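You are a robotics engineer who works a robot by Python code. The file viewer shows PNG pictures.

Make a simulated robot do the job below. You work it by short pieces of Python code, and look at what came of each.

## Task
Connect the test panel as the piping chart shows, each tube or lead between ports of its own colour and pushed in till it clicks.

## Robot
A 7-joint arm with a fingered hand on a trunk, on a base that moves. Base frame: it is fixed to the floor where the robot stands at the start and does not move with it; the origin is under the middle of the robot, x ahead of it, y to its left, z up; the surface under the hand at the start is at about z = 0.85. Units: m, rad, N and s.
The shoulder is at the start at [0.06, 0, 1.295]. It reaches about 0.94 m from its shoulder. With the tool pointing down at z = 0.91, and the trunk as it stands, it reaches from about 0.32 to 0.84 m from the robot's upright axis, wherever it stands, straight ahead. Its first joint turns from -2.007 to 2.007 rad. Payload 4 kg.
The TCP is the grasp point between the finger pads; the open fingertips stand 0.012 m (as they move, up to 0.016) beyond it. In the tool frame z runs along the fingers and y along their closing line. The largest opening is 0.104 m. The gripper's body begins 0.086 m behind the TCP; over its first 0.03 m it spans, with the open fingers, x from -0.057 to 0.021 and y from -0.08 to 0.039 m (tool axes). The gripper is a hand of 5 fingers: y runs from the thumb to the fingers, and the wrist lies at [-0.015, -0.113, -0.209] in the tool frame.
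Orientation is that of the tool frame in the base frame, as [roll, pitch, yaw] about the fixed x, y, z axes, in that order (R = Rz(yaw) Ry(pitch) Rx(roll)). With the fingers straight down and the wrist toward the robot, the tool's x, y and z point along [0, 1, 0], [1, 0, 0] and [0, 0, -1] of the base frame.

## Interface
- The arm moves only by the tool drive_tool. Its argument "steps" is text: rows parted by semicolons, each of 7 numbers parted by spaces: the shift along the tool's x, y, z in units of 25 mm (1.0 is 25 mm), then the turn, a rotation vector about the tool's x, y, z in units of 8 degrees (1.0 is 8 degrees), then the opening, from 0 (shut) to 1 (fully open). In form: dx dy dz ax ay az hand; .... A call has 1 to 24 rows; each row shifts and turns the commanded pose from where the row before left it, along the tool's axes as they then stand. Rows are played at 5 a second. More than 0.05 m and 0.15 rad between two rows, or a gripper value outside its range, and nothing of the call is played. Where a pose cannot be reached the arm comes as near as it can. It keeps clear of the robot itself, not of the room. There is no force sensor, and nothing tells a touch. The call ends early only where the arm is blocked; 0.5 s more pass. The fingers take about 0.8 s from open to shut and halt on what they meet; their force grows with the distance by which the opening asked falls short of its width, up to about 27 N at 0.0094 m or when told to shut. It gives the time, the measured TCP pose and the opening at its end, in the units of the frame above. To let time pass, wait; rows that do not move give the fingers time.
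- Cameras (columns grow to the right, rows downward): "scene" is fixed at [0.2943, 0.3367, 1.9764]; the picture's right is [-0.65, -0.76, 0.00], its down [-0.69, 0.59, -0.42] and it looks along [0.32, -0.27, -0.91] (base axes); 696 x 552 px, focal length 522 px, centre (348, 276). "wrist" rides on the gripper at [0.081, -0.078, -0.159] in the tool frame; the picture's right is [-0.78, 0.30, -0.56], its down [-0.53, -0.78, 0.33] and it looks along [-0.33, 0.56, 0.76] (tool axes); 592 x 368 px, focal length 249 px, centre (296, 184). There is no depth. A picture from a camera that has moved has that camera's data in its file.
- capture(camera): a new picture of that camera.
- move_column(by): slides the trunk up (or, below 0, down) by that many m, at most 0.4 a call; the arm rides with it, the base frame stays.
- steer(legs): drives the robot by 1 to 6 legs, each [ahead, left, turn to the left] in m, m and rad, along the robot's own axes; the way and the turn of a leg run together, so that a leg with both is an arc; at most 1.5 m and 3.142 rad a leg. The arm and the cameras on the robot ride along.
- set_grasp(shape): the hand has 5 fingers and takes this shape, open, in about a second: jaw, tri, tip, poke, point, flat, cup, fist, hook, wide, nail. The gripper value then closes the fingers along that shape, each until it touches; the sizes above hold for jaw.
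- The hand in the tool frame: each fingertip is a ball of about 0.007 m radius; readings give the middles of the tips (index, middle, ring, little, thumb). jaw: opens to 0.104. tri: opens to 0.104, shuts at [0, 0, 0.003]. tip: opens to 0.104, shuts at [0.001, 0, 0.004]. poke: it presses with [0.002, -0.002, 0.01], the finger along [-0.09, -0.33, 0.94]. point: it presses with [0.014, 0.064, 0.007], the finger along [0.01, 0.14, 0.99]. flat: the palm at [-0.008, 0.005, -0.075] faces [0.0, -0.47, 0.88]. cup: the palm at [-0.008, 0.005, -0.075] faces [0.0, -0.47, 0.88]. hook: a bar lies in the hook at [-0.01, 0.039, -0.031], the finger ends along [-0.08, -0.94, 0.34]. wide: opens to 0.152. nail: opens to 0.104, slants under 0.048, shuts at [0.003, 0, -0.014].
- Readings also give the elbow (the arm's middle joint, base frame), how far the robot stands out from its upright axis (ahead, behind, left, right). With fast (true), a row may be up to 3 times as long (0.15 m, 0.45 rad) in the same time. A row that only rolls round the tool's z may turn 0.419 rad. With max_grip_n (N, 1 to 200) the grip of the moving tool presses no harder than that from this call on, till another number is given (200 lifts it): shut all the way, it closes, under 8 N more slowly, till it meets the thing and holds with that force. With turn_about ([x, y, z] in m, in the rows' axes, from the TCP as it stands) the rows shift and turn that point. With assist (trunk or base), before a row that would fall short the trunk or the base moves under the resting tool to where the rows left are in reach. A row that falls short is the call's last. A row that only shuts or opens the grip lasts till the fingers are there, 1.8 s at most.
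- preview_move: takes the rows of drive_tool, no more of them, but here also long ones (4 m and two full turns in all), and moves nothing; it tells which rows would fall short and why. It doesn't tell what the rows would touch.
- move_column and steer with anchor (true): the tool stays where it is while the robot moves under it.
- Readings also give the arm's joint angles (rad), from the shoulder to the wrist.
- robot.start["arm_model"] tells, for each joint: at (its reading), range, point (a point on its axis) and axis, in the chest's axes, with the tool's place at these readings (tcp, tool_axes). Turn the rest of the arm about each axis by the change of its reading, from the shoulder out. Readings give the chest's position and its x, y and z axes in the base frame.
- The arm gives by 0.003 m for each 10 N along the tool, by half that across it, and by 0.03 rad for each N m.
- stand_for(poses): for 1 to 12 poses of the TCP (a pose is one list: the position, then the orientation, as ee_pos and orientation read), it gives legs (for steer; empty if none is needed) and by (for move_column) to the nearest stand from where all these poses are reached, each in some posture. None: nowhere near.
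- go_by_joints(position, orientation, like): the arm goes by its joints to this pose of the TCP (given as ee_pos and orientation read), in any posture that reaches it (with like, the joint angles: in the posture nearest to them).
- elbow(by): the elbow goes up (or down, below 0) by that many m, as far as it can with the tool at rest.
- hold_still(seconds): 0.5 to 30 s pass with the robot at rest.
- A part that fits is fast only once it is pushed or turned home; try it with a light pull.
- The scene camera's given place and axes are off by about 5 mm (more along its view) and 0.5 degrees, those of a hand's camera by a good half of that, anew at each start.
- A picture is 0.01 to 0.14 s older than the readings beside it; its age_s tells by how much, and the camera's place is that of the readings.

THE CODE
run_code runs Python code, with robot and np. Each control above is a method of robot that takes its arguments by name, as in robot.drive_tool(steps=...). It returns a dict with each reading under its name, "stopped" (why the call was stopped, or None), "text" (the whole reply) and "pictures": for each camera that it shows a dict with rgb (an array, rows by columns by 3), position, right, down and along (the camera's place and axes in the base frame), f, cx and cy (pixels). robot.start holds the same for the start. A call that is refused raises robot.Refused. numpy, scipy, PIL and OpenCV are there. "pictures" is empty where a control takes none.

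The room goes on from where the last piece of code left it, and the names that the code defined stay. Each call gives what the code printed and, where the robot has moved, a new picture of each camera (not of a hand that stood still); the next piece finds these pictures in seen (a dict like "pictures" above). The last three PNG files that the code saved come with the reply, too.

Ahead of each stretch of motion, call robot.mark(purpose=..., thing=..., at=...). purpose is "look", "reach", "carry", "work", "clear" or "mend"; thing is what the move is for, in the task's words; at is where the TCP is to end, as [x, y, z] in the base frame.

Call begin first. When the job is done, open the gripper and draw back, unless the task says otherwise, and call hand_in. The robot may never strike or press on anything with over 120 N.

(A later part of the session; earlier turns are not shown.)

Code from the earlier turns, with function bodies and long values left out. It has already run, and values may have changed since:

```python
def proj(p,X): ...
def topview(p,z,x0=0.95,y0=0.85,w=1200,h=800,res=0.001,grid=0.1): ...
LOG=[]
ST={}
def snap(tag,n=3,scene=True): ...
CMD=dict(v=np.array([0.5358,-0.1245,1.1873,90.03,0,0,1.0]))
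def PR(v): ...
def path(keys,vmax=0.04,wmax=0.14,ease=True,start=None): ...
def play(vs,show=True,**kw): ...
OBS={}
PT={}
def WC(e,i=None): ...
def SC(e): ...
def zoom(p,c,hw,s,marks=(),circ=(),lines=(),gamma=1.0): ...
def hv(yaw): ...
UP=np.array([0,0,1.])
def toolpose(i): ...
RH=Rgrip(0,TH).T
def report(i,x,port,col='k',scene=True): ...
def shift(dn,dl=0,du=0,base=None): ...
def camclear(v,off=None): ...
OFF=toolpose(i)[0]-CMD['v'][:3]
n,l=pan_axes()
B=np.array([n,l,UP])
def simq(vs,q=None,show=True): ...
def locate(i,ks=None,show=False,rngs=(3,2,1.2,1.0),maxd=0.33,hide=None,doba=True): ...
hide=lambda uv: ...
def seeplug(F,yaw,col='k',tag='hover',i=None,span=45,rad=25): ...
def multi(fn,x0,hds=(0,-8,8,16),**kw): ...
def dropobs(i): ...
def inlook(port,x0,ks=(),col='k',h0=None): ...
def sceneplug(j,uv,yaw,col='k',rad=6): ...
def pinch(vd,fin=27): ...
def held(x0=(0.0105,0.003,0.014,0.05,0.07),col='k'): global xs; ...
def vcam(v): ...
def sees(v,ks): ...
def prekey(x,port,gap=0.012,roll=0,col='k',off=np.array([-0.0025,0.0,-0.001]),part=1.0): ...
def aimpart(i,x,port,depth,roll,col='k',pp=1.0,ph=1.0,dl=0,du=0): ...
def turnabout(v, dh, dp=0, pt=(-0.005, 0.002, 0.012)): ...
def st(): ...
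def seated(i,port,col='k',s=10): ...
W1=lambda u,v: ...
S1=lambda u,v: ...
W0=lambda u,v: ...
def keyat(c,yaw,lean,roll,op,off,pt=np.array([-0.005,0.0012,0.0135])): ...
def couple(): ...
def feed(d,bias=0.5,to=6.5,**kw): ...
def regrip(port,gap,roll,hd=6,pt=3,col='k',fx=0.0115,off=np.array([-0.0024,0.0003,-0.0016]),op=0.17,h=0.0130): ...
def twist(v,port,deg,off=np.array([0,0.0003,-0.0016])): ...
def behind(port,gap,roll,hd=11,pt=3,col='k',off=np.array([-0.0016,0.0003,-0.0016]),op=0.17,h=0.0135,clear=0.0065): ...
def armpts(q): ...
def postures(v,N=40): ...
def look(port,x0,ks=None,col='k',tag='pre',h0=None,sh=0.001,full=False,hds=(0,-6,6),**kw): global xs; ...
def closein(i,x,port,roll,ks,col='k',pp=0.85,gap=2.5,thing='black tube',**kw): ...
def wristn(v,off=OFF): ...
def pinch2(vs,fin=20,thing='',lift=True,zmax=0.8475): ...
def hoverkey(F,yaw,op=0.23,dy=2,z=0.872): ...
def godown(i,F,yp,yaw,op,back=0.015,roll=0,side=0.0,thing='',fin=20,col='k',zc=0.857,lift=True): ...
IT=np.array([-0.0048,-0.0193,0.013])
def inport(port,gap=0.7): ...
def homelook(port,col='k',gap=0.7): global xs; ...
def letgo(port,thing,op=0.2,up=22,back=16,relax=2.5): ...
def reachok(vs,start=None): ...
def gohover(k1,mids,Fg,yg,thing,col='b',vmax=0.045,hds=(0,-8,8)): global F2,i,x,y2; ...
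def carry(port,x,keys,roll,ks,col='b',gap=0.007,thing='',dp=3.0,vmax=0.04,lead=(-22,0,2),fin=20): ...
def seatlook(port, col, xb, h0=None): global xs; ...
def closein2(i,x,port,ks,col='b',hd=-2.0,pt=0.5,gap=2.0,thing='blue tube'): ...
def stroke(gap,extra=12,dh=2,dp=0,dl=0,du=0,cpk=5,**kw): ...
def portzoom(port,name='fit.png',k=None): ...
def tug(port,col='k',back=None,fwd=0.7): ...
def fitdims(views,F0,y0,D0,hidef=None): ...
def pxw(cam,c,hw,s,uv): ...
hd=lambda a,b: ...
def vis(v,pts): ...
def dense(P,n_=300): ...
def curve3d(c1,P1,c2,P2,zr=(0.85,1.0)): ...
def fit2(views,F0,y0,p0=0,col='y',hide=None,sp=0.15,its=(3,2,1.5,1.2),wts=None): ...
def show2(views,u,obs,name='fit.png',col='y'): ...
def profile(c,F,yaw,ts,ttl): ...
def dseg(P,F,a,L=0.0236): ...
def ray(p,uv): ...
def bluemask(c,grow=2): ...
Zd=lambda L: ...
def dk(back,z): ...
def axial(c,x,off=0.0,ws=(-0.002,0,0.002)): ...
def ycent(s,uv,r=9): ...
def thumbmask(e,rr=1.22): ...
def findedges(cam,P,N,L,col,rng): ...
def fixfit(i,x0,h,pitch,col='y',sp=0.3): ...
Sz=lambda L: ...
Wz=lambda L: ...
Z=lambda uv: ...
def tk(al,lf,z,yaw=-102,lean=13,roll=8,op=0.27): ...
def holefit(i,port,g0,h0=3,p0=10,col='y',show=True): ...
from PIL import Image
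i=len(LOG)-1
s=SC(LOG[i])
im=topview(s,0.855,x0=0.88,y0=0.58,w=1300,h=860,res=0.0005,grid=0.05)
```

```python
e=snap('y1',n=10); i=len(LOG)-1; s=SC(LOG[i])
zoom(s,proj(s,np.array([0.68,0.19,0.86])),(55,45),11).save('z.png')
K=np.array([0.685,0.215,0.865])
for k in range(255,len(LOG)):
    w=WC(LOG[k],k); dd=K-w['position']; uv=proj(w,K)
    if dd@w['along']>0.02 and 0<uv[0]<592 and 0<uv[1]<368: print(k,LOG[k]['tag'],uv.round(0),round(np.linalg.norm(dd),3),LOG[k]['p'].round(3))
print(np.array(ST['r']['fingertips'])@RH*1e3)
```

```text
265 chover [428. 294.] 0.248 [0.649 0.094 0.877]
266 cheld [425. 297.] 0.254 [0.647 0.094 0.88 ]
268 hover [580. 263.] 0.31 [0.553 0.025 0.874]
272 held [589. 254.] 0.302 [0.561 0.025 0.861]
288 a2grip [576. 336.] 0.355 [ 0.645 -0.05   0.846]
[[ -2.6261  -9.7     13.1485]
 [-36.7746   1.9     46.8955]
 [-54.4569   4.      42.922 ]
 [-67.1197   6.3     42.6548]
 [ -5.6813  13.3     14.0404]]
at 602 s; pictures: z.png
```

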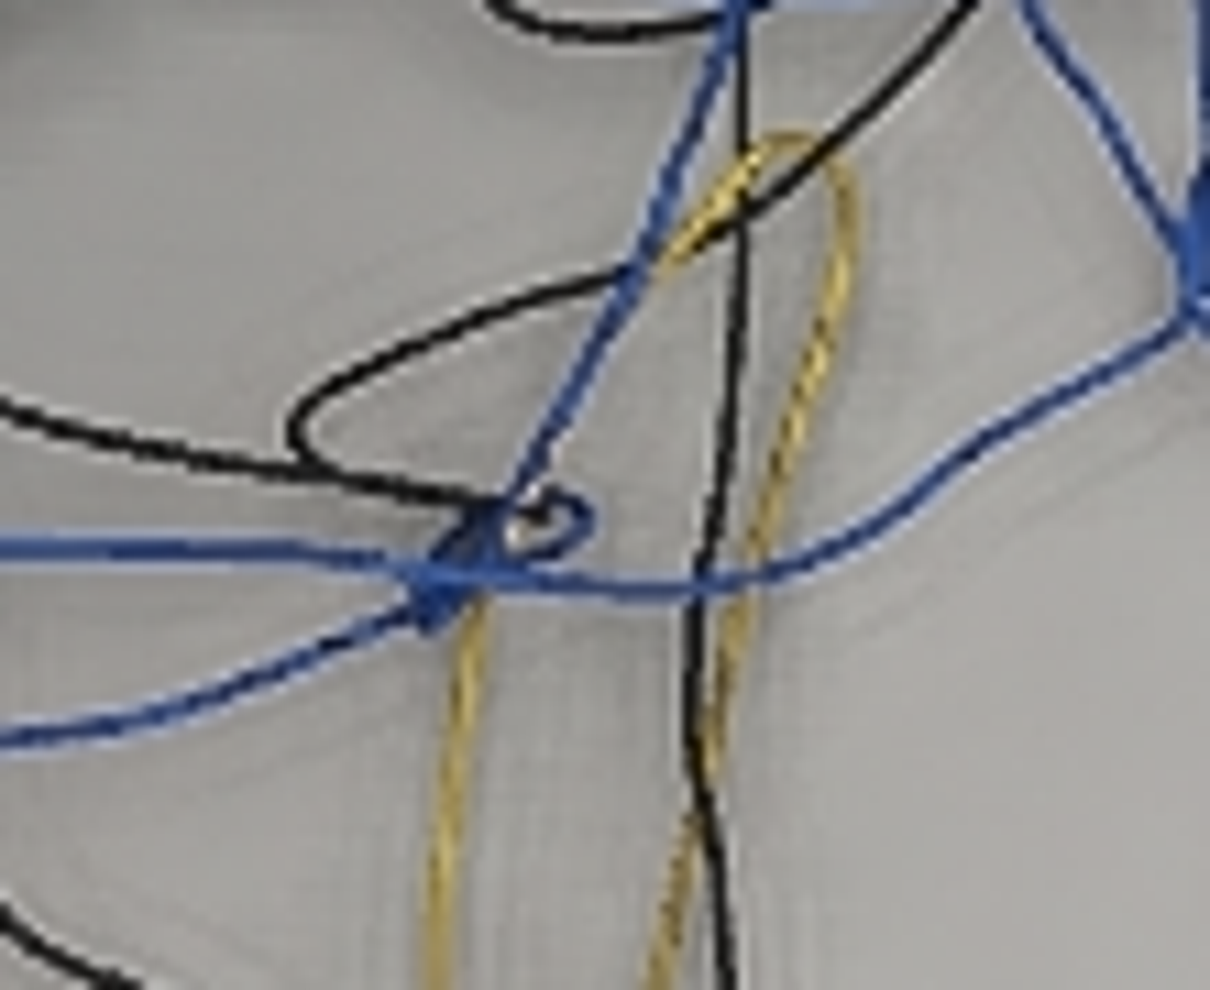

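```python
import linecache
fn=stroke.__code__.co_filename; print(fn, tug.__code__.co_filename, holefit.__code__.co_filename)
names=[k for k in linecache.cache if k[:5]==fn[:5]]
print(len(names))
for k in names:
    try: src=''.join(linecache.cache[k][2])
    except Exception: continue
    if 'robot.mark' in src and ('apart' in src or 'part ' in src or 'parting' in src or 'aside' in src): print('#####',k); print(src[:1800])
```

```text
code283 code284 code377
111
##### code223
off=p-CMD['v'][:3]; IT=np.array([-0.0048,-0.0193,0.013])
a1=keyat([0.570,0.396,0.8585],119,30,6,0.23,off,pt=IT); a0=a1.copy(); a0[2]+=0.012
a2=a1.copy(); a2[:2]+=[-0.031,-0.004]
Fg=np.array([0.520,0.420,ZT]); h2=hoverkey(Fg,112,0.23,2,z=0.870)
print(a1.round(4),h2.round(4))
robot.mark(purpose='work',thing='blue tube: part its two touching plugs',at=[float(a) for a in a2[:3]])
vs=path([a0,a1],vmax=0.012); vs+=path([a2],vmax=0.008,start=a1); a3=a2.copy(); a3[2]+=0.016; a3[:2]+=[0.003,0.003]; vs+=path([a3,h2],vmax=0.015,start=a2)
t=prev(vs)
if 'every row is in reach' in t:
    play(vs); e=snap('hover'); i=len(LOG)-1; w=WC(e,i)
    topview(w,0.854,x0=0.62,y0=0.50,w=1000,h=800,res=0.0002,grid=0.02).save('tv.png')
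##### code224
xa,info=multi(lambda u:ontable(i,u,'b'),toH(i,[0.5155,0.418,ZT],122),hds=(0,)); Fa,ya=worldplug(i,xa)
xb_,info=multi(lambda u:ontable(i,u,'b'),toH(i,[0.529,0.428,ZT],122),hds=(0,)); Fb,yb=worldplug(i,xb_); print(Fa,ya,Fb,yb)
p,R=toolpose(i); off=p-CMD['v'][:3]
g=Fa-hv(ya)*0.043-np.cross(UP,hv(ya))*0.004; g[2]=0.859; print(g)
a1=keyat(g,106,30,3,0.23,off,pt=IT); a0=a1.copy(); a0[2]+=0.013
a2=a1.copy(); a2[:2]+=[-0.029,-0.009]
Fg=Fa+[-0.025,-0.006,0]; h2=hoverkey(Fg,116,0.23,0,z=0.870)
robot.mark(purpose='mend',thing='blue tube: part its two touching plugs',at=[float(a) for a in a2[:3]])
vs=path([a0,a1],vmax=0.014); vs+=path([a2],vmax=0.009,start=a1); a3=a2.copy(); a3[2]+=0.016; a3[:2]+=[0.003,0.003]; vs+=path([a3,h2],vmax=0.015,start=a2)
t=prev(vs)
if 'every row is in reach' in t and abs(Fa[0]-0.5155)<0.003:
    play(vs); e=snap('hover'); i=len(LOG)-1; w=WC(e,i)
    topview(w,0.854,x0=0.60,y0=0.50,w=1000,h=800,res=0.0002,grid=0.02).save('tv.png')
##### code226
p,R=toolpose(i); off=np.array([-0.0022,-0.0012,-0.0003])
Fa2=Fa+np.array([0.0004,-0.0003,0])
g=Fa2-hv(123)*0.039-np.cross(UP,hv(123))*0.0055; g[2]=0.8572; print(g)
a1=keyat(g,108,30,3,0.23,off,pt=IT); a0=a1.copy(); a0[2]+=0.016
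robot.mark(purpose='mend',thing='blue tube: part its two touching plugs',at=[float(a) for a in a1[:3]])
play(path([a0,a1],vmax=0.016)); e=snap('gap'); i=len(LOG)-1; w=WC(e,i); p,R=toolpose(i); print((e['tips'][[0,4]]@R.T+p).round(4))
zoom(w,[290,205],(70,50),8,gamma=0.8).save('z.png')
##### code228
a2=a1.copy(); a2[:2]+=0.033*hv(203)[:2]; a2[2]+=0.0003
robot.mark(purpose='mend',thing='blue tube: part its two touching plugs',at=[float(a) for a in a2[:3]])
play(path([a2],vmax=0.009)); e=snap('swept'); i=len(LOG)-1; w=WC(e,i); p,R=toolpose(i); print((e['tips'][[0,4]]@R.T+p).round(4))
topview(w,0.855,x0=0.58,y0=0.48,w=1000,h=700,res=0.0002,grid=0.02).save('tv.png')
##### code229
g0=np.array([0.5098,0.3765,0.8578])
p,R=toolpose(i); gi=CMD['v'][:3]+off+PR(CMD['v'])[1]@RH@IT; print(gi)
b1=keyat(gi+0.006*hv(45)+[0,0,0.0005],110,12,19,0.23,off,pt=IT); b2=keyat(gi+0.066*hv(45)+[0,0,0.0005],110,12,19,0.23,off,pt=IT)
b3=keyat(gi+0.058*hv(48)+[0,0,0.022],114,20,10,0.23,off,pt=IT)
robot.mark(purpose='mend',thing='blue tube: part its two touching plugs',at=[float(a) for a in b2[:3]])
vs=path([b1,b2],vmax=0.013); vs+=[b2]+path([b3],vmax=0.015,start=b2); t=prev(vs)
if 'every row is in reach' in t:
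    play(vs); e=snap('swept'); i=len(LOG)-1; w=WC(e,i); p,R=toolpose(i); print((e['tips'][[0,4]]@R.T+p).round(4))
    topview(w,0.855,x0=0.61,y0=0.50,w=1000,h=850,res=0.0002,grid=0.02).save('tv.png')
at 602 s; pictures: none, as the robot has not moved
```

```python
ks=[k for k,e in enumerate(LOG) if e['tag'] in('gap','swept')]; print(ks,[LOG[k]['tag'] for k in ks])
ims=[topview(WC(LOG[k],k),0.855,x0=0.63,y0=0.50,w=500,h=450,res=0.0004,grid=0.02) for k in ks[-3:]]
W=Image.new('RGB',(1500,450)); [W.paste(im,(500*k,0)) for k,im in enumerate(ims)]; W.save('tv.png')
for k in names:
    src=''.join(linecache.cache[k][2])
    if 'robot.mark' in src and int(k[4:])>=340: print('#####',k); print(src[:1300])
```

```text
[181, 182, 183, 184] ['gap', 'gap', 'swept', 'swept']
at 602 s; pictures: tv.png
```

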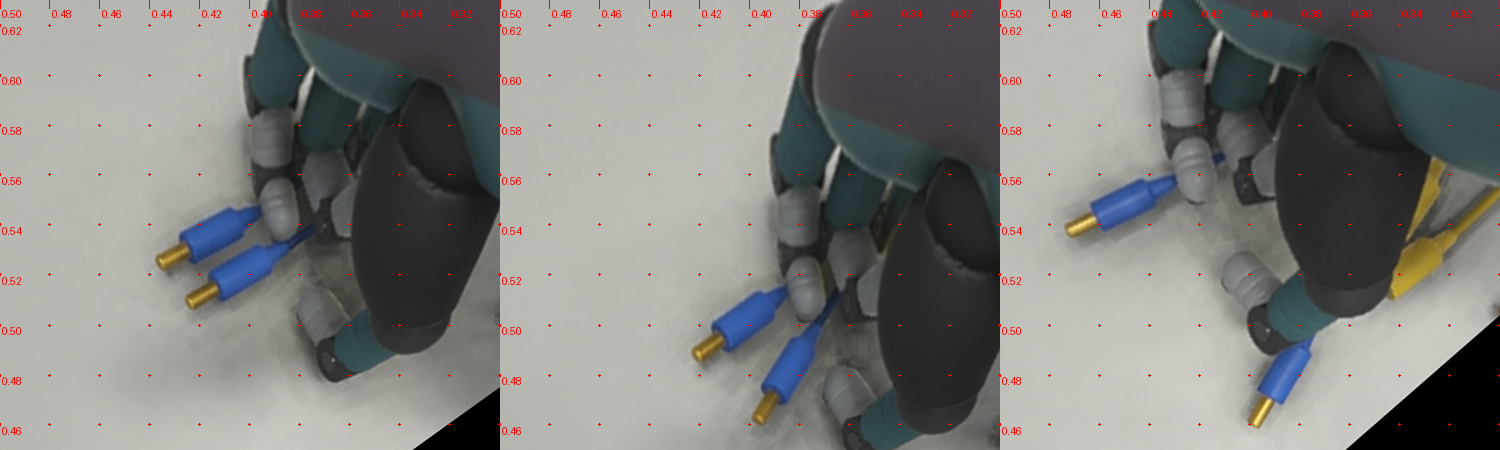

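```python
FB=np.array([0.5155,0.3475,0.8567]); yB=123.5; FA=np.array([0.5367,0.344,0.8567]); yA=139
rB=-np.cross(UP,hv(yB))
g=FB-hv(yB)*0.043+rB*0.0115; g[2]=0.8572
hov=keyat(g+[0,0,0.024],120,28,3,0.23,OFF,pt=IT)
vo=shift(3.5); vo[6]=0.24; u_=B@(PR(vo)[1]@RH[:,2]); k1=shift(-19,u_[1]*21,u_[2]*21,base=vo)
m1=np.array([0.69,-0.15,1.085,5,28,0,0.23]); m2=np.array([0.59,0.08,1.03,60,28,0,0.23]); m3=hov.copy(); m3[:3]+=[0.005,-0.04,0.05]; m3[3]=110
vs=path([k1,m1,m2,m3,hov],vmax=0.045,start=vo)
print(len(vs),min(camclear(v) for v in vs),max(wristn(v)[0] for v in vs),reachok(vs)); qs=simq(vs,show=False); print(qs[-1].round(2),hov.round(4))
```

```text
19 49.7 0.665 True
[ 0.56  1.22  0.72  2.14 -0.29 -0.25 -0.38] [  0.5324   0.3105   0.8694 120.      28.       3.       0.23  ]
at 602 s; pictures: scene, wrist
```

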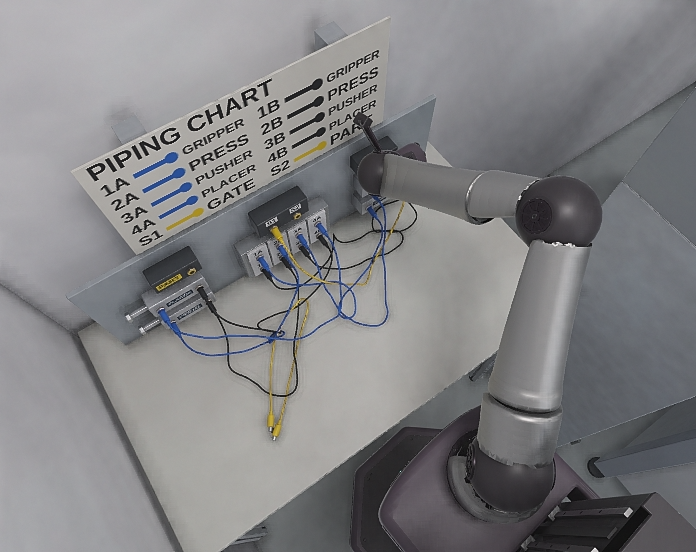

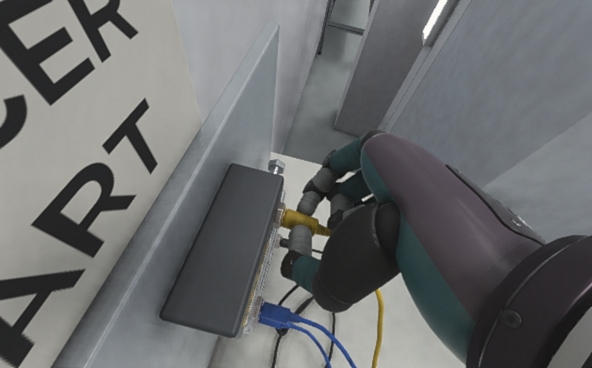

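```python
k1=letgo('GATE','yellow lead plug',0.24,relax=3.5,up=21,back=19)
vs=path([k1,m1,m2,m3,hov],vmax=0.045)
robot.mark(purpose='reach',thing='second yellow lead: its two touching plugs',at=[float(a) for a in hov[:3]])
play(vs); e=snap('hover'); i=len(LOG)-1; w=WC(e,i); s=SC(e)
topview(w,0.8567,x0=0.61,y0=0.42,w=1000,h=750,res=0.0002,grid=0.02).save('tv.png')
tm=thumbmask(e)
uB,oB=fit2([w],FB,yB,0,hide=[tm],sp=0.02,its=(5,3,2,1.5,1.2)); show2([w],uB,oB,'fit.png')
uA,oA=fit2([w],FA,yA,0,hide=[tm],sp=0.02,its=(5,3,2,1.5,1.2)); show2([w],uA,oA,'fit2.png')
p,R=toolpose(i); print((e['tips'][[0,4]]@R.T+p).round(4),p-CMD['v'][:3])
```

```text
t 607.5 pos [0.5305 0.309  0.8677] err mm [-1.9 -1.5 -1.7] deg [-0.3   0.2   0.37] open 0.0244 q [ 0.65  1.3   0.8   2.14  0.1  -0.24 -0.85] elb [0.4697, -0.0825, 1.3013] chest [0.1428, 0.12, 1.2053]
[0.5168 0.3471 0.8566] [124.5   0. ] [70]
[0.5376 0.3427 0.8565] [140.8  -2.1] [59]
[[0.5489 0.3168 0.8797]
 [0.515  0.2968 0.883 ]] [-0.0031  0.0001 -0.002 ]
at 608 s; pictures: scene, wrist, tv.png, fit.png, fit2.png
```

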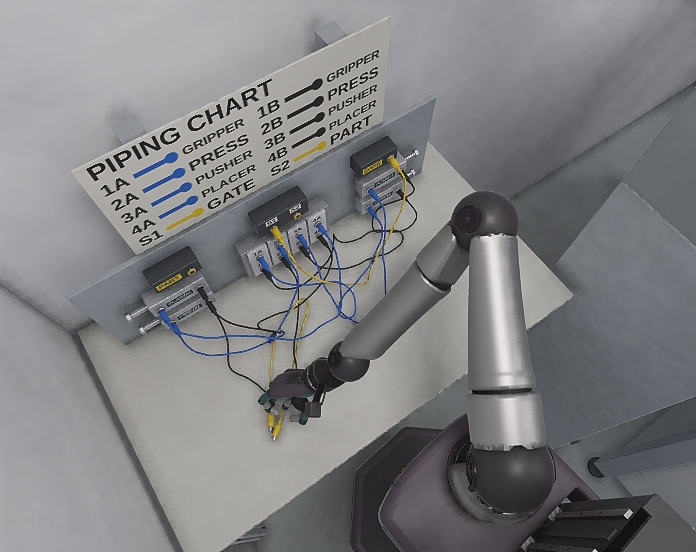

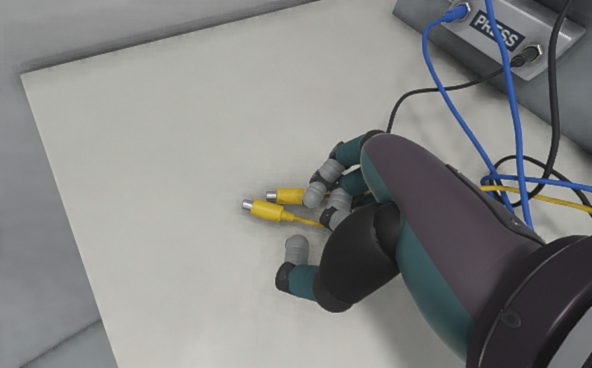

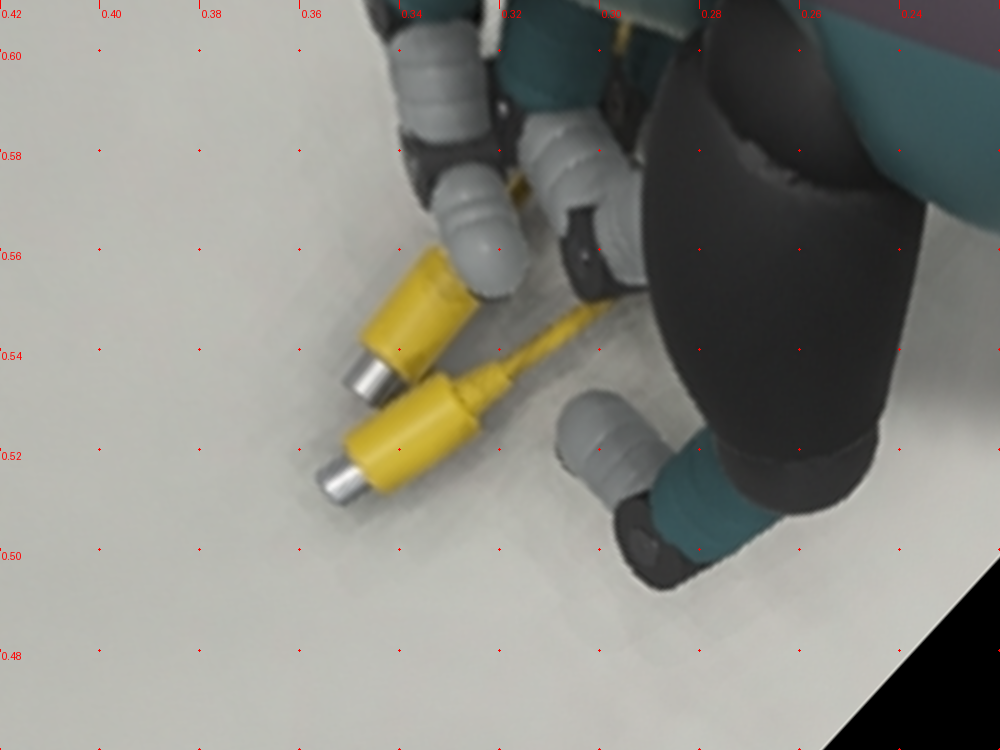

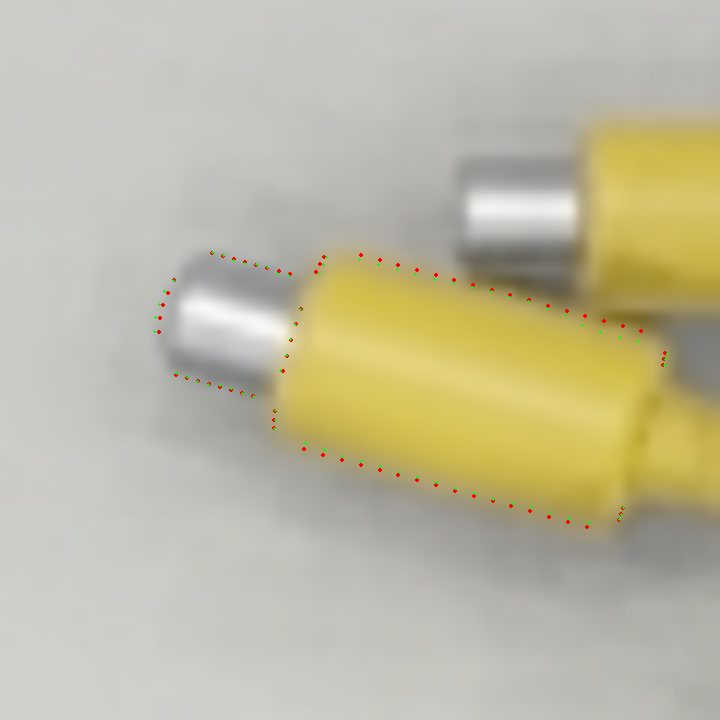

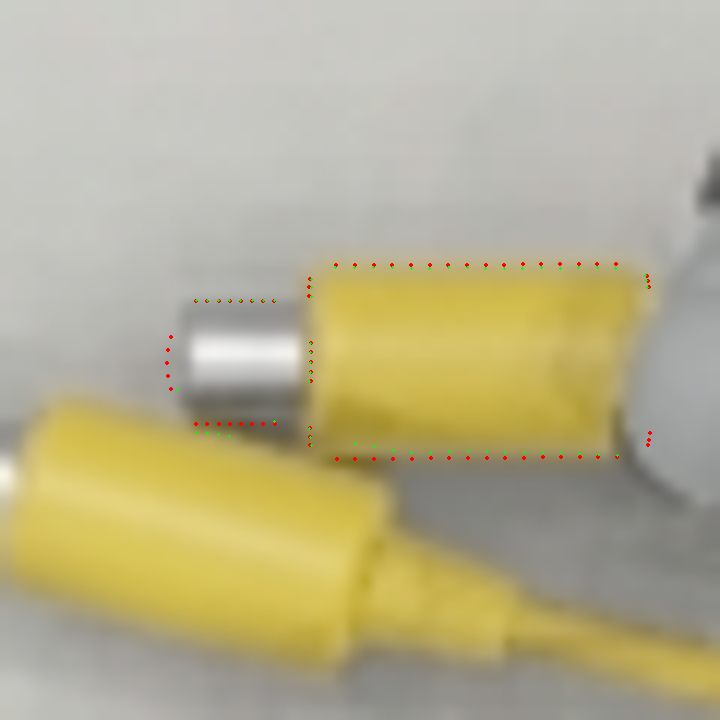

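```python
FB=uB[:3].copy(); yB=np.degrees(uB[3]); off=p-CMD['v'][:3]; off[2]=-0.001
g=np.array([0.5525,0.3135,0.8575])
a1=keyat(g,121,26,4,0.23,off,pt=IT); a0=a1.copy(); a0[2]+=0.011
b1=keyat(g+0.007*hv(48)+[0,0,0.0005],121,13,19,0.23,off,pt=IT); b2=keyat(g+0.046*hv(48)+[0,0,0.0005],121,13,19,0.23,off,pt=IT)
b3=keyat(g+0.036*hv(50)+[0,0,0.020],123,19,11,0.24,off,pt=IT)
h2=hoverkey(FB,yB,0.25,2,z=0.870)
vs=path([a0,a1],vmax=0.013); vs+=path([b1,b2],vmax=0.013,start=a1); n1=len(vs); vs2=path([b3,h2],vmax=0.02,start=b2)
print(len(vs),len(vs2),reachok(vs+vs2))
if reachok(vs+vs2):
    robot.mark(purpose='work',thing='second yellow lead: part its two touching plugs',at=[float(a) for a in b2[:3]])
    play(vs)
    robot.mark(purpose='reach',thing='second yellow lead, plug for S2',at=[float(a) for a in h2[:3]])
    play(vs2); e=snap('hover'); i=len(LOG)-1; w=WC(e,i)
    topview(w,0.8567,x0=0.63,y0=0.44,w=1000,h=750,res=0.0002,grid=0.02).save('tv.png')
    tm=thumbmask(e); uB,oB=fit2([w],FB,yB,0,hide=[tm],sp=0.02,its=(5,3,2,1.5,1.2)); show2([w],uB,oB,'fit.png')
```

```text
11 5 True
t 610.1 pos [0.5642 0.3342 0.8518] err mm [-2.3 -2.3 -0.4] deg [ 0.19 -0.04 -0.07] open 0.0234 q [-0.1   0.97  0.31  1.91  0.51  0.03 -0.69] elb [0.4881, 0.1491, 1.4063] chest [0.1423, 0.1205, 1.2053]
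t 611.6 pos [0.5246 0.3363 0.8675] err mm [-1.8 -1.9 -2.5] deg [-0.38  0.07  0.14] open 0.0262 q [ 0.64  1.37  0.84  2.1   0.11 -0.18 -0.96] elb [0.4739, -0.0863, 1.2775] chest [0.1427, 0.12, 1.2055]
[0.5166 0.346  0.8567] [123.  -0.] [55]
at 612 s; pictures: scene, wrist, tv.png, fit.png
```

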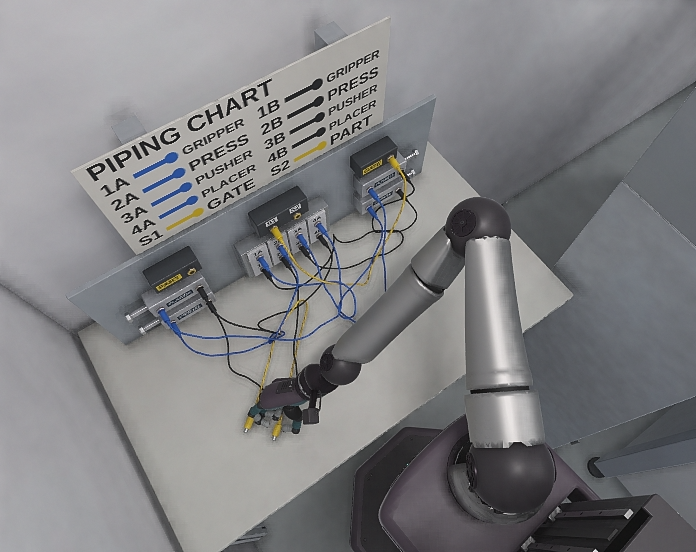

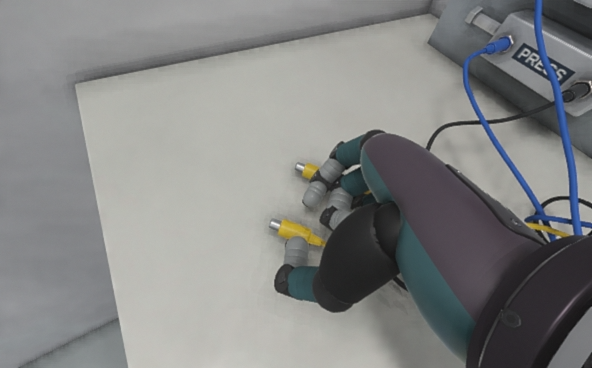

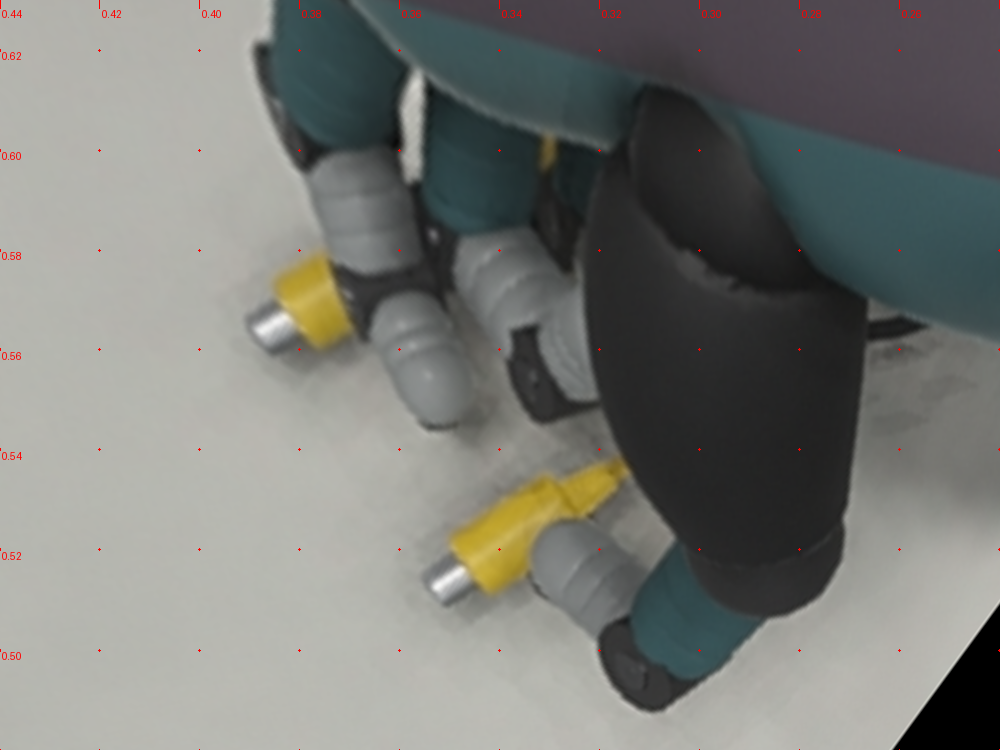

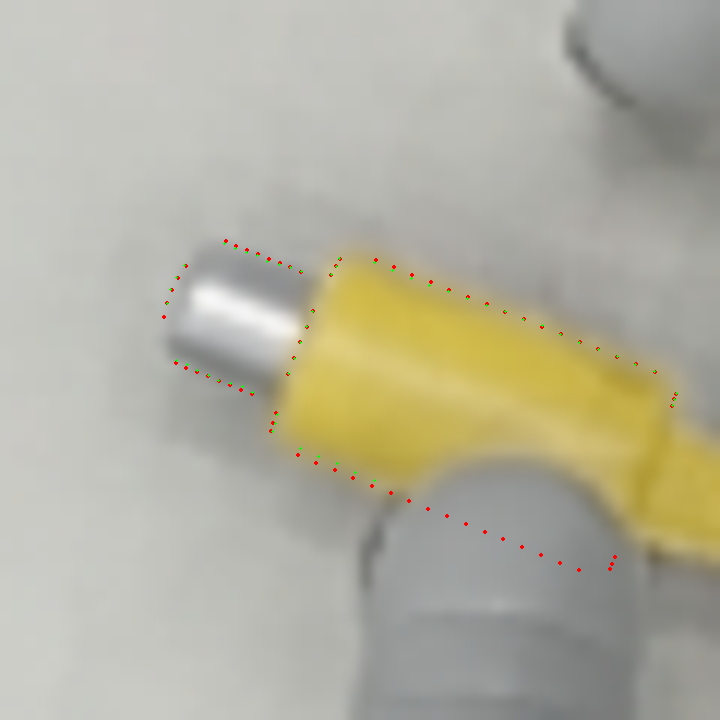

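```python
FB=uB[:3].copy(); yB=np.degrees(uB[3])
ok=godown(i,FB,yB,yB+2,0.25,back=0.0165,thing='second yellow lead, plug for S2',col='y')
if ok:
    i,x=held((0.0115,0.002,0.014,0.0,0.05),'y')
    x2,info=fixfit(i,x,0.011,3,sp=3)
```

```text
t 612.8 pos [0.5244 0.3364 0.8446] err mm [-2.  -2.  -1.5] deg [-0.38  0.08  0.28] open 0.026 q [ 0.64  1.45  0.82  2.08  0.07 -0.22 -0.97] elb [0.4775, -0.0878, 1.2493] chest [0.1427, 0.1199, 1.2055]
t 615.0 pos [0.5234 0.3366 0.8617] err mm [-3.  -1.8 -2.4] deg [-0.33  0.11  0.28] open 0.0076 q [ 0.64  1.4   0.84  2.1   0.09 -0.22 -0.96] elb [0.4745, -0.0883, 1.2685] chest [0.1426, 0.12, 1.2055]
fit [11.4  1.  11.1] [-0.7  1.4] {'end': (5, -0.12), 'body': (21, 0.11), 'front': (6, 0.0), 'tip': (15, 0.18), 'rim': (5, -0.01), 'rear': (3, -0.24)}
tips [[-4.6, -10.2, 13.0], [-4.9, 13.6, 14.4]] op 0.0076
[11.4  1.2 11.4] [-0.6  1.6] {'end': (5, -0.08), 'body': (21, 0.12), 'front': (6, -0.0), 'tip': (15, 0.19), 'rim': (5, -0.02), 'rear': (3, -0.2)}
at 615 s; pictures: scene, wrist, fit.png
```

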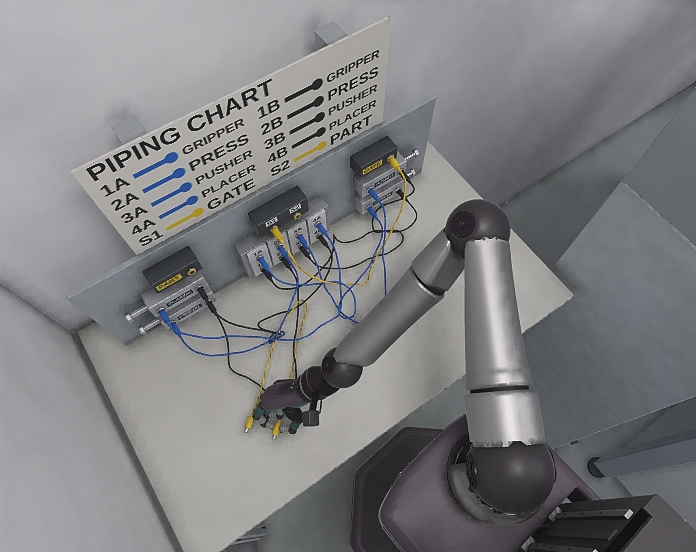

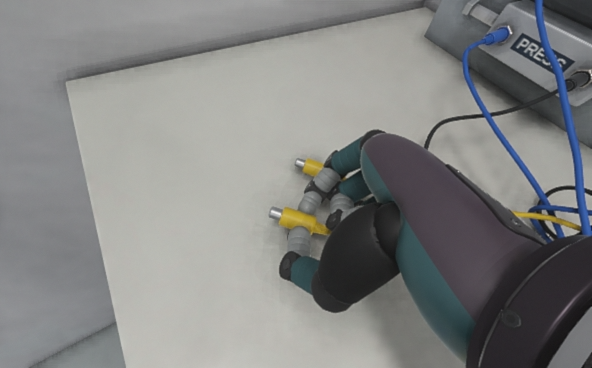

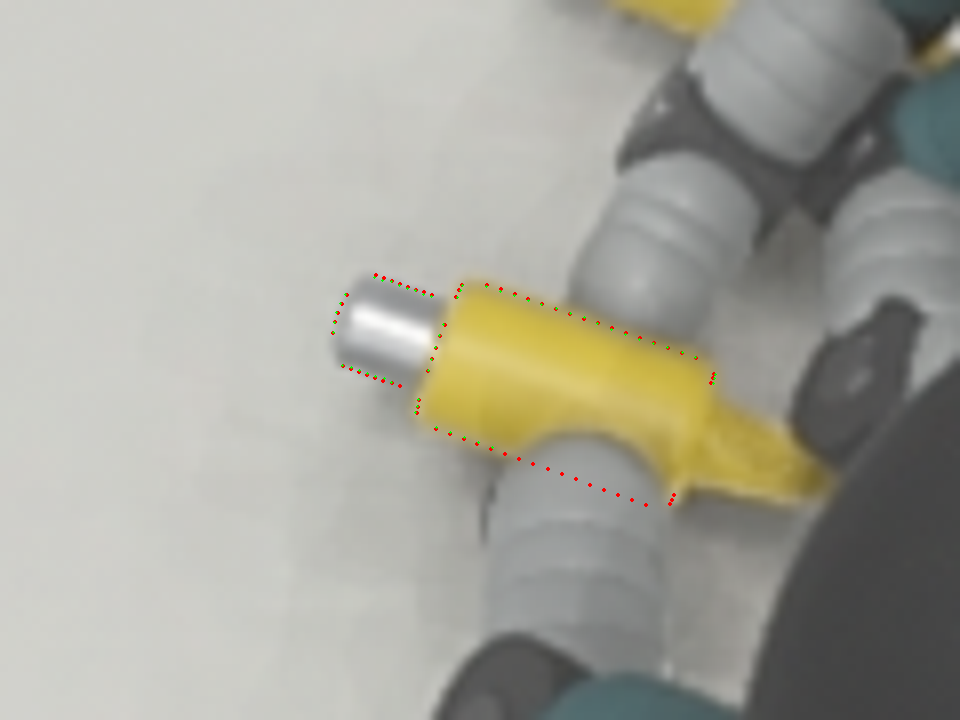

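```python
x=x2.copy(); xB=x.copy()
k1=np.array([0.528,0.318,0.935,112,29,0,0]); k2=np.array([0.565,0.225,1.015,68,28,0,0]); k3=np.array([0.625,0.125,1.052,25,27,0,0])
vs=path([k1,k2,k3],vmax=0.032); print(len(vs),reachok(vs))
robot.mark(purpose='carry',thing='second yellow lead plug to port S2',at=[float(a) for a in prekey(x,'S2',0.007,0,'y')[:3]])
play(vs,max_grip_n=20); i,x=held(x,'y')
s=SC(LOG[i]); topview(s,0.855,x0=0.88,y0=0.50,w=1200,h=860,res=0.0005,grid=0.05).save('top.png')
```

```text
15 True
t 618.5 pos [0.6239 0.124  1.0494] err mm [-1.1 -1.  -2.6] deg [-0.03  0.13  0.28] open 0.0068 q [ 0.86  0.8   1.27  2.31  1.24 -1.21 -0.27] elb [0.3631, -0.0696, 1.452] chest [0.1401, 0.1204, 1.2046]
fit [11.7 -0.1  9.2] [2.3 6.1] {'end': (5, -0.11), 'body': (20, 0.09), 'front': (6, 0.1), 'tip': (12, -0.01), 'rim': (5, 0.07), 'rear': (3, 0.07)}
tips [[-4.6, -10.2, 13.0], [-4.8, 13.0, 15.3]] op 0.0068
at 619 s; pictures: scene, wrist, fit.png, top.png
```

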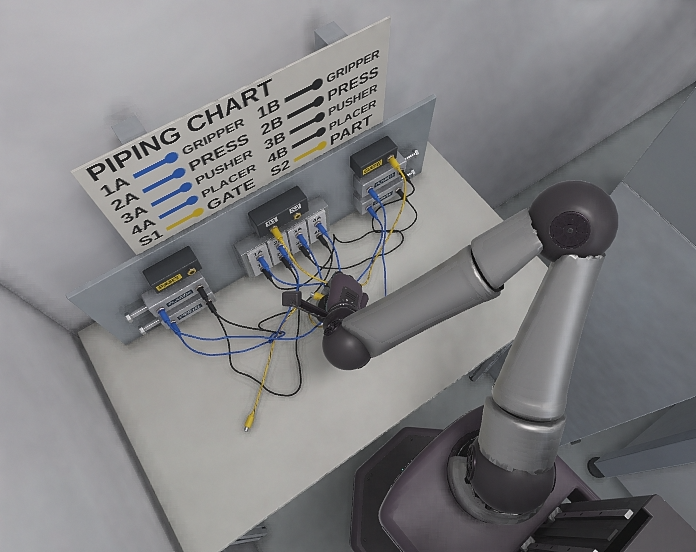

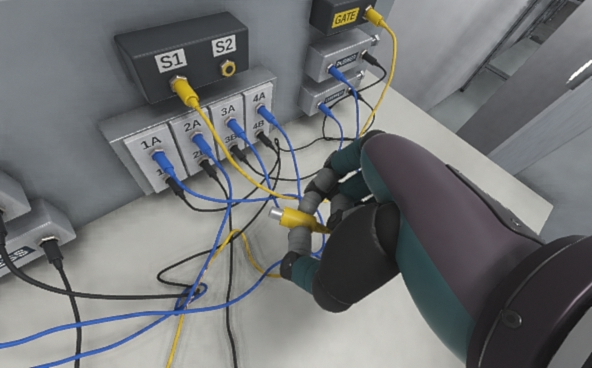

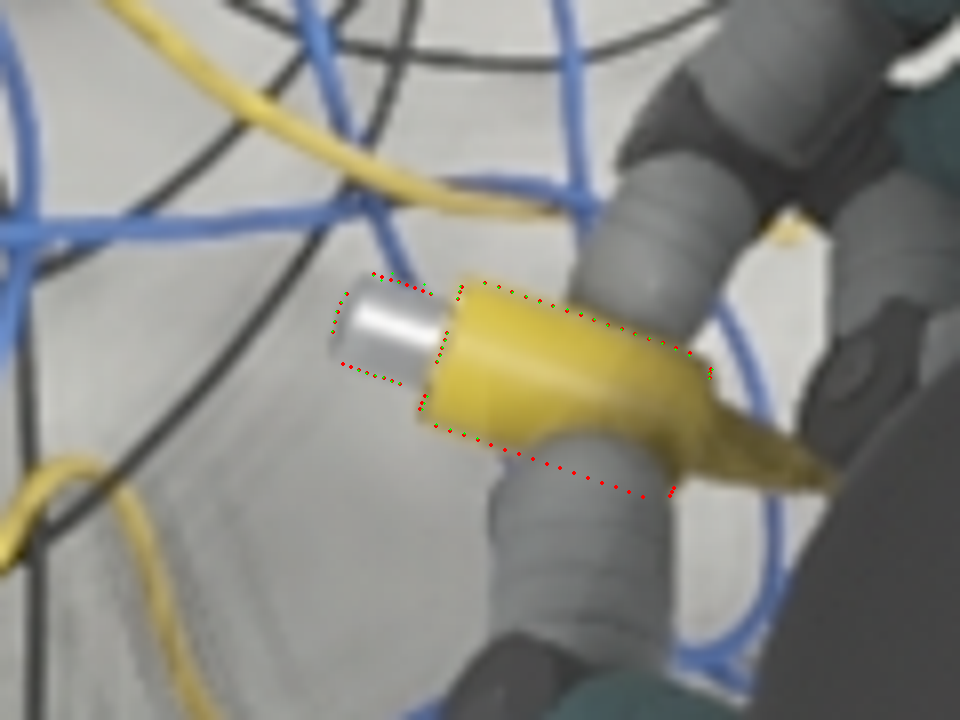

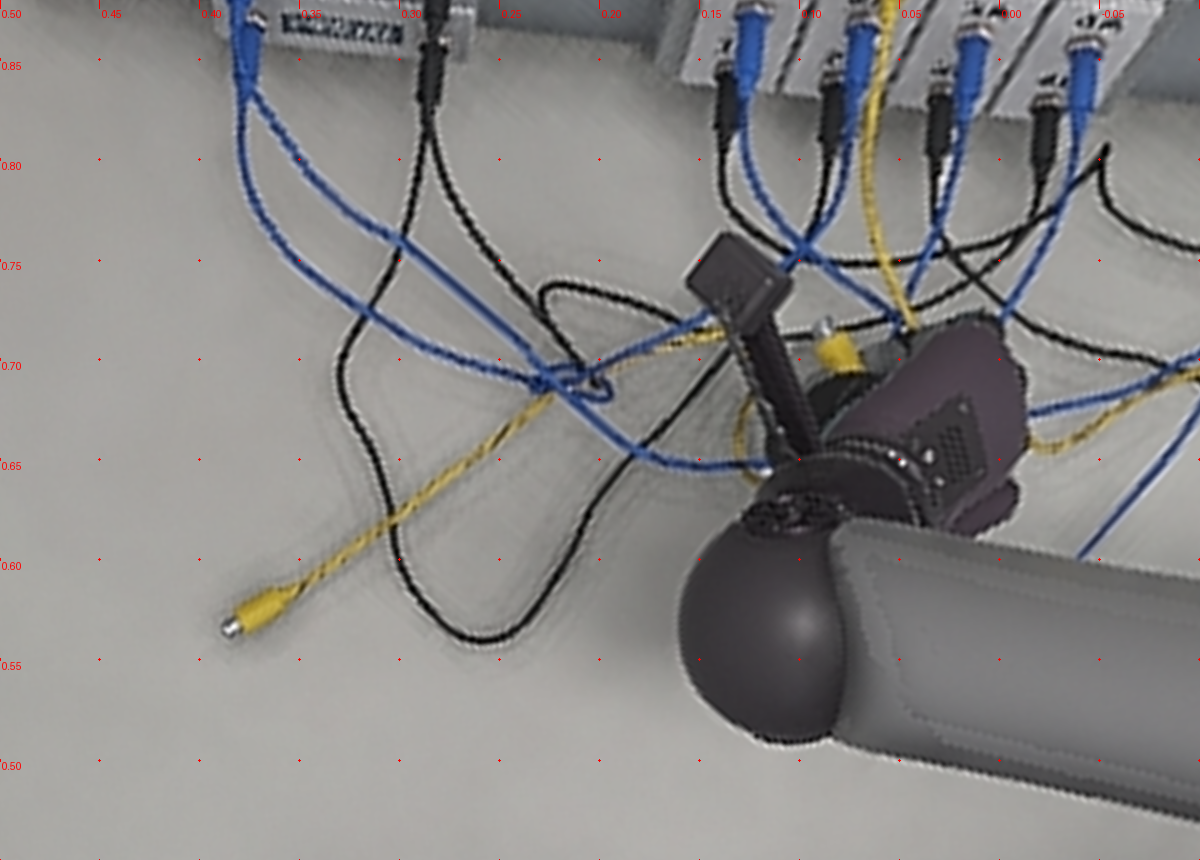

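```python
old=PT['S2'].copy()
locate(i,['S2'],show=True,rngs=(4,3,2,1.2,1)); print((B@(PT['S2']-old)*1e3).round(2),B@PT['S2'])
print([k for k in OBS if k[2]=='S2'])
x,info=fixfit(i,x,0.0095,5.5,sp=2)
pk=prekey(x,'S2',0.007,0,'y'); print(pk.round(4),camclear(shift(24,base=pk)),wristn(pk))
```

```text
found {'S2': [-0.3, -0.4]} 
resid {'S2': [0.0, 0.0]} nz [ 0.2  0.2  0.1  0.2 -0.2 -0. ]
[ 0.04 -0.02 -0.12] [0.7898 0.1293 1.0495]
[(0, 's', 'S2'), (1, 'w', 'S2'), (2, 'w', 'S2'), (3, 'w', 'S2'), (12, 'w', 'S2'), (11, 'w', 'S2'), (71, 'w', 'S2'), (72, 'w', 'S2'), (196, 'w', 'S2'), (223, 'w', 'S2'), (232, 'w', 'S2'), (233, 'w', 'S2'), (247, 'w', 'S2'), (248, 'w', 'S2'), (273, 'w', 'S2'), (282, 'w', 'S2'), (283, 'w', 'S2'), (309, 'w', 'S2')]
[11.4  0.8 10.9] [1.8 5.5] {'end': (5, 0.01), 'body': (20, 0.11), 'front': (6, 0.01), 'tip': (12, 0.06), 'rim': (5, 0.08), 'rear': (2, 0.48)}
[ 0.7724  0.0463  1.0407 -7.9811 24.5374  0.      0.    ] 24.2 [0.663 0.246 1.224]
at 619 s; pictures: rings.png
```

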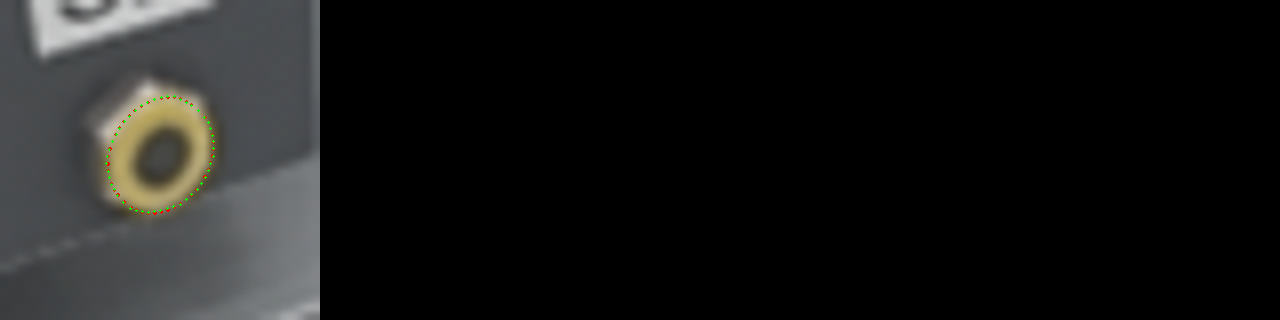

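```python
ka=shift(-85,12,14,base=pk); ka[3]=3; ka[4]=25.5
i,x1,d=carry('S2',x,[ka],0,['S2'],'y',0.007,'second yellow lead plug to port S2',dp=0.5,vmax=0.03,lead=(-25,0,3))
x,info=fixfit(i,x,0.0095,6,sp=2); d,F,a=report(i,x,'S2','y',False)
```

```text
camera room 22.5 wrist 0.664 q [ 0.36  0.86  0.69  1.58  1.71 -1.24 -0.36]
t 620.9 pos [0.7713 0.0438 1.0387] err mm [-1.  -2.5 -2.1] deg [-0.23  0.12  0.14] open 0.0071 q [ 0.56  1.05  1.04  1.59  1.46 -1.48 -0.35] elb [0.4574, -0.0443, 1.3809] chest [0.1425, 0.1205, 1.206]
fit [12.   1.2 10. ] [4.8 4.9] {'end': (3, 0.19), 'body': (16, 0.13), 'front': (4, -0.12), 'tip': (15, -0.01), 'rim': (5, -0.08), 'rear': (2, -0.23)}
resid {'S2': [-0.1, 0.1]} nz [-0.4  1.  -0.1  0.4  0.2  0. ]
tip end - hole (in, left, up) mm [-6.3 -0.1 -2.2]  heading/pitch deg [ 3.1 -1.3]
 with own rim: [-6.3 -0.  -2.2]
 tips [[-4.1, -8.3, 14.1], [-4.4, 13.8, 14.3]] height at pinch 8.6 op 0.0071 lag [-0.8 -2.6 -2.1]
[11.9  1.6 10.9] [4.9 5.2] {'end': (3, 0.29), 'body': (16, 0.14), 'front': (4, -0.08), 'tip': (15, 0.02), 'rim': (5, -0.08), 'rear': (2, -0.03)}
tip end - hole (in, left, up) mm [-6.2  0.4 -1.2]  heading/pitch deg [ 3.2 -1. ]
at 621 s; pictures: scene, wrist, fit.png
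```

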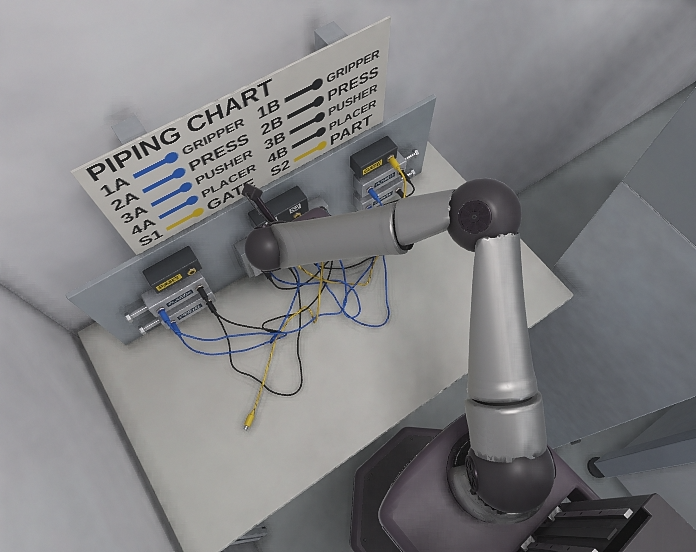

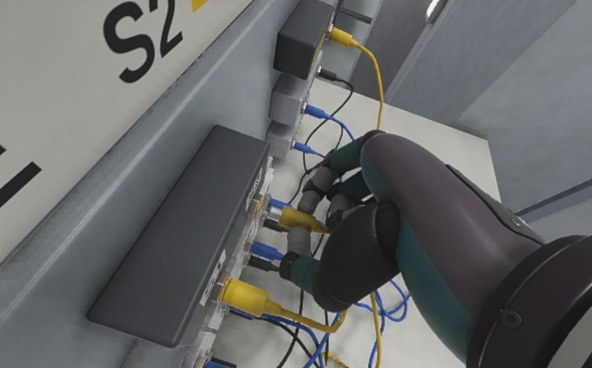

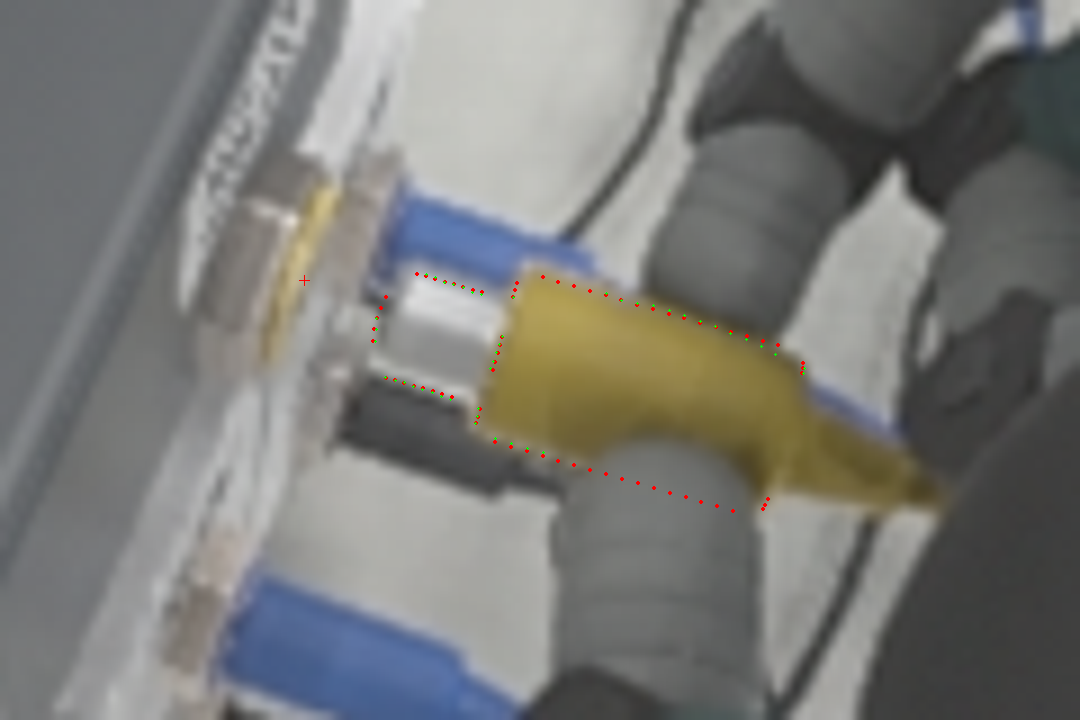

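```python
x,info=fixfit(i,x,0.009,5.2,sp=2)
i,x1,d=closein2(i,x,'S2',['S2'],'y',hd=-3,pt=0.3,thing='second yellow lead plug')
x,info=fixfit(i,x,0.009,5.2,sp=2); d,F,a=report(i,x,'S2','y',False)
```

```text
[11.9  1.3 10.4] [4.8 5. ] {'end': (3, 0.22), 'body': (16, 0.14), 'front': (4, -0.08), 'tip': (15, -0.0), 'rim': (5, -0.09), 'rear': (2, -0.14)}
[  0.777    0.0482   1.042  -14.1657  25.557    0.       0.    ] camera room 20.5
fit [12.2  1.4 10.3] [6.6 6.8] {'end': (5, -0.42), 'body': (14, 0.29), 'front': (4, 0.11), 'tip': (8, -0.13), 'rim': (5, -0.02), 'rear': (1, -0.04)}
tip end - hole (in, left, up) mm [-2.1  2.2 -1.4]  heading/pitch deg [-1.6  2.1]
 tips [[-4.1, -8.3, 14.1], [-4.4, 13.8, 14.3]] height at pinch 8.3 op 0.0071 lag [-1.5 -2.8 -2.1]
[12.2  1.6 10.7] [6. 6.] {'end': (5, -0.42), 'body': (14, 0.29), 'front': (4, -0.02), 'tip': (9, -0.17), 'rim': (5, 0.02), 'rear': (1, 0.04)}
tip end - hole (in, left, up) mm [-2.1  2.3 -1. ]  heading/pitch deg [-2.1  1.3]
at 622 s; pictures: scene, wrist, fit.png
```

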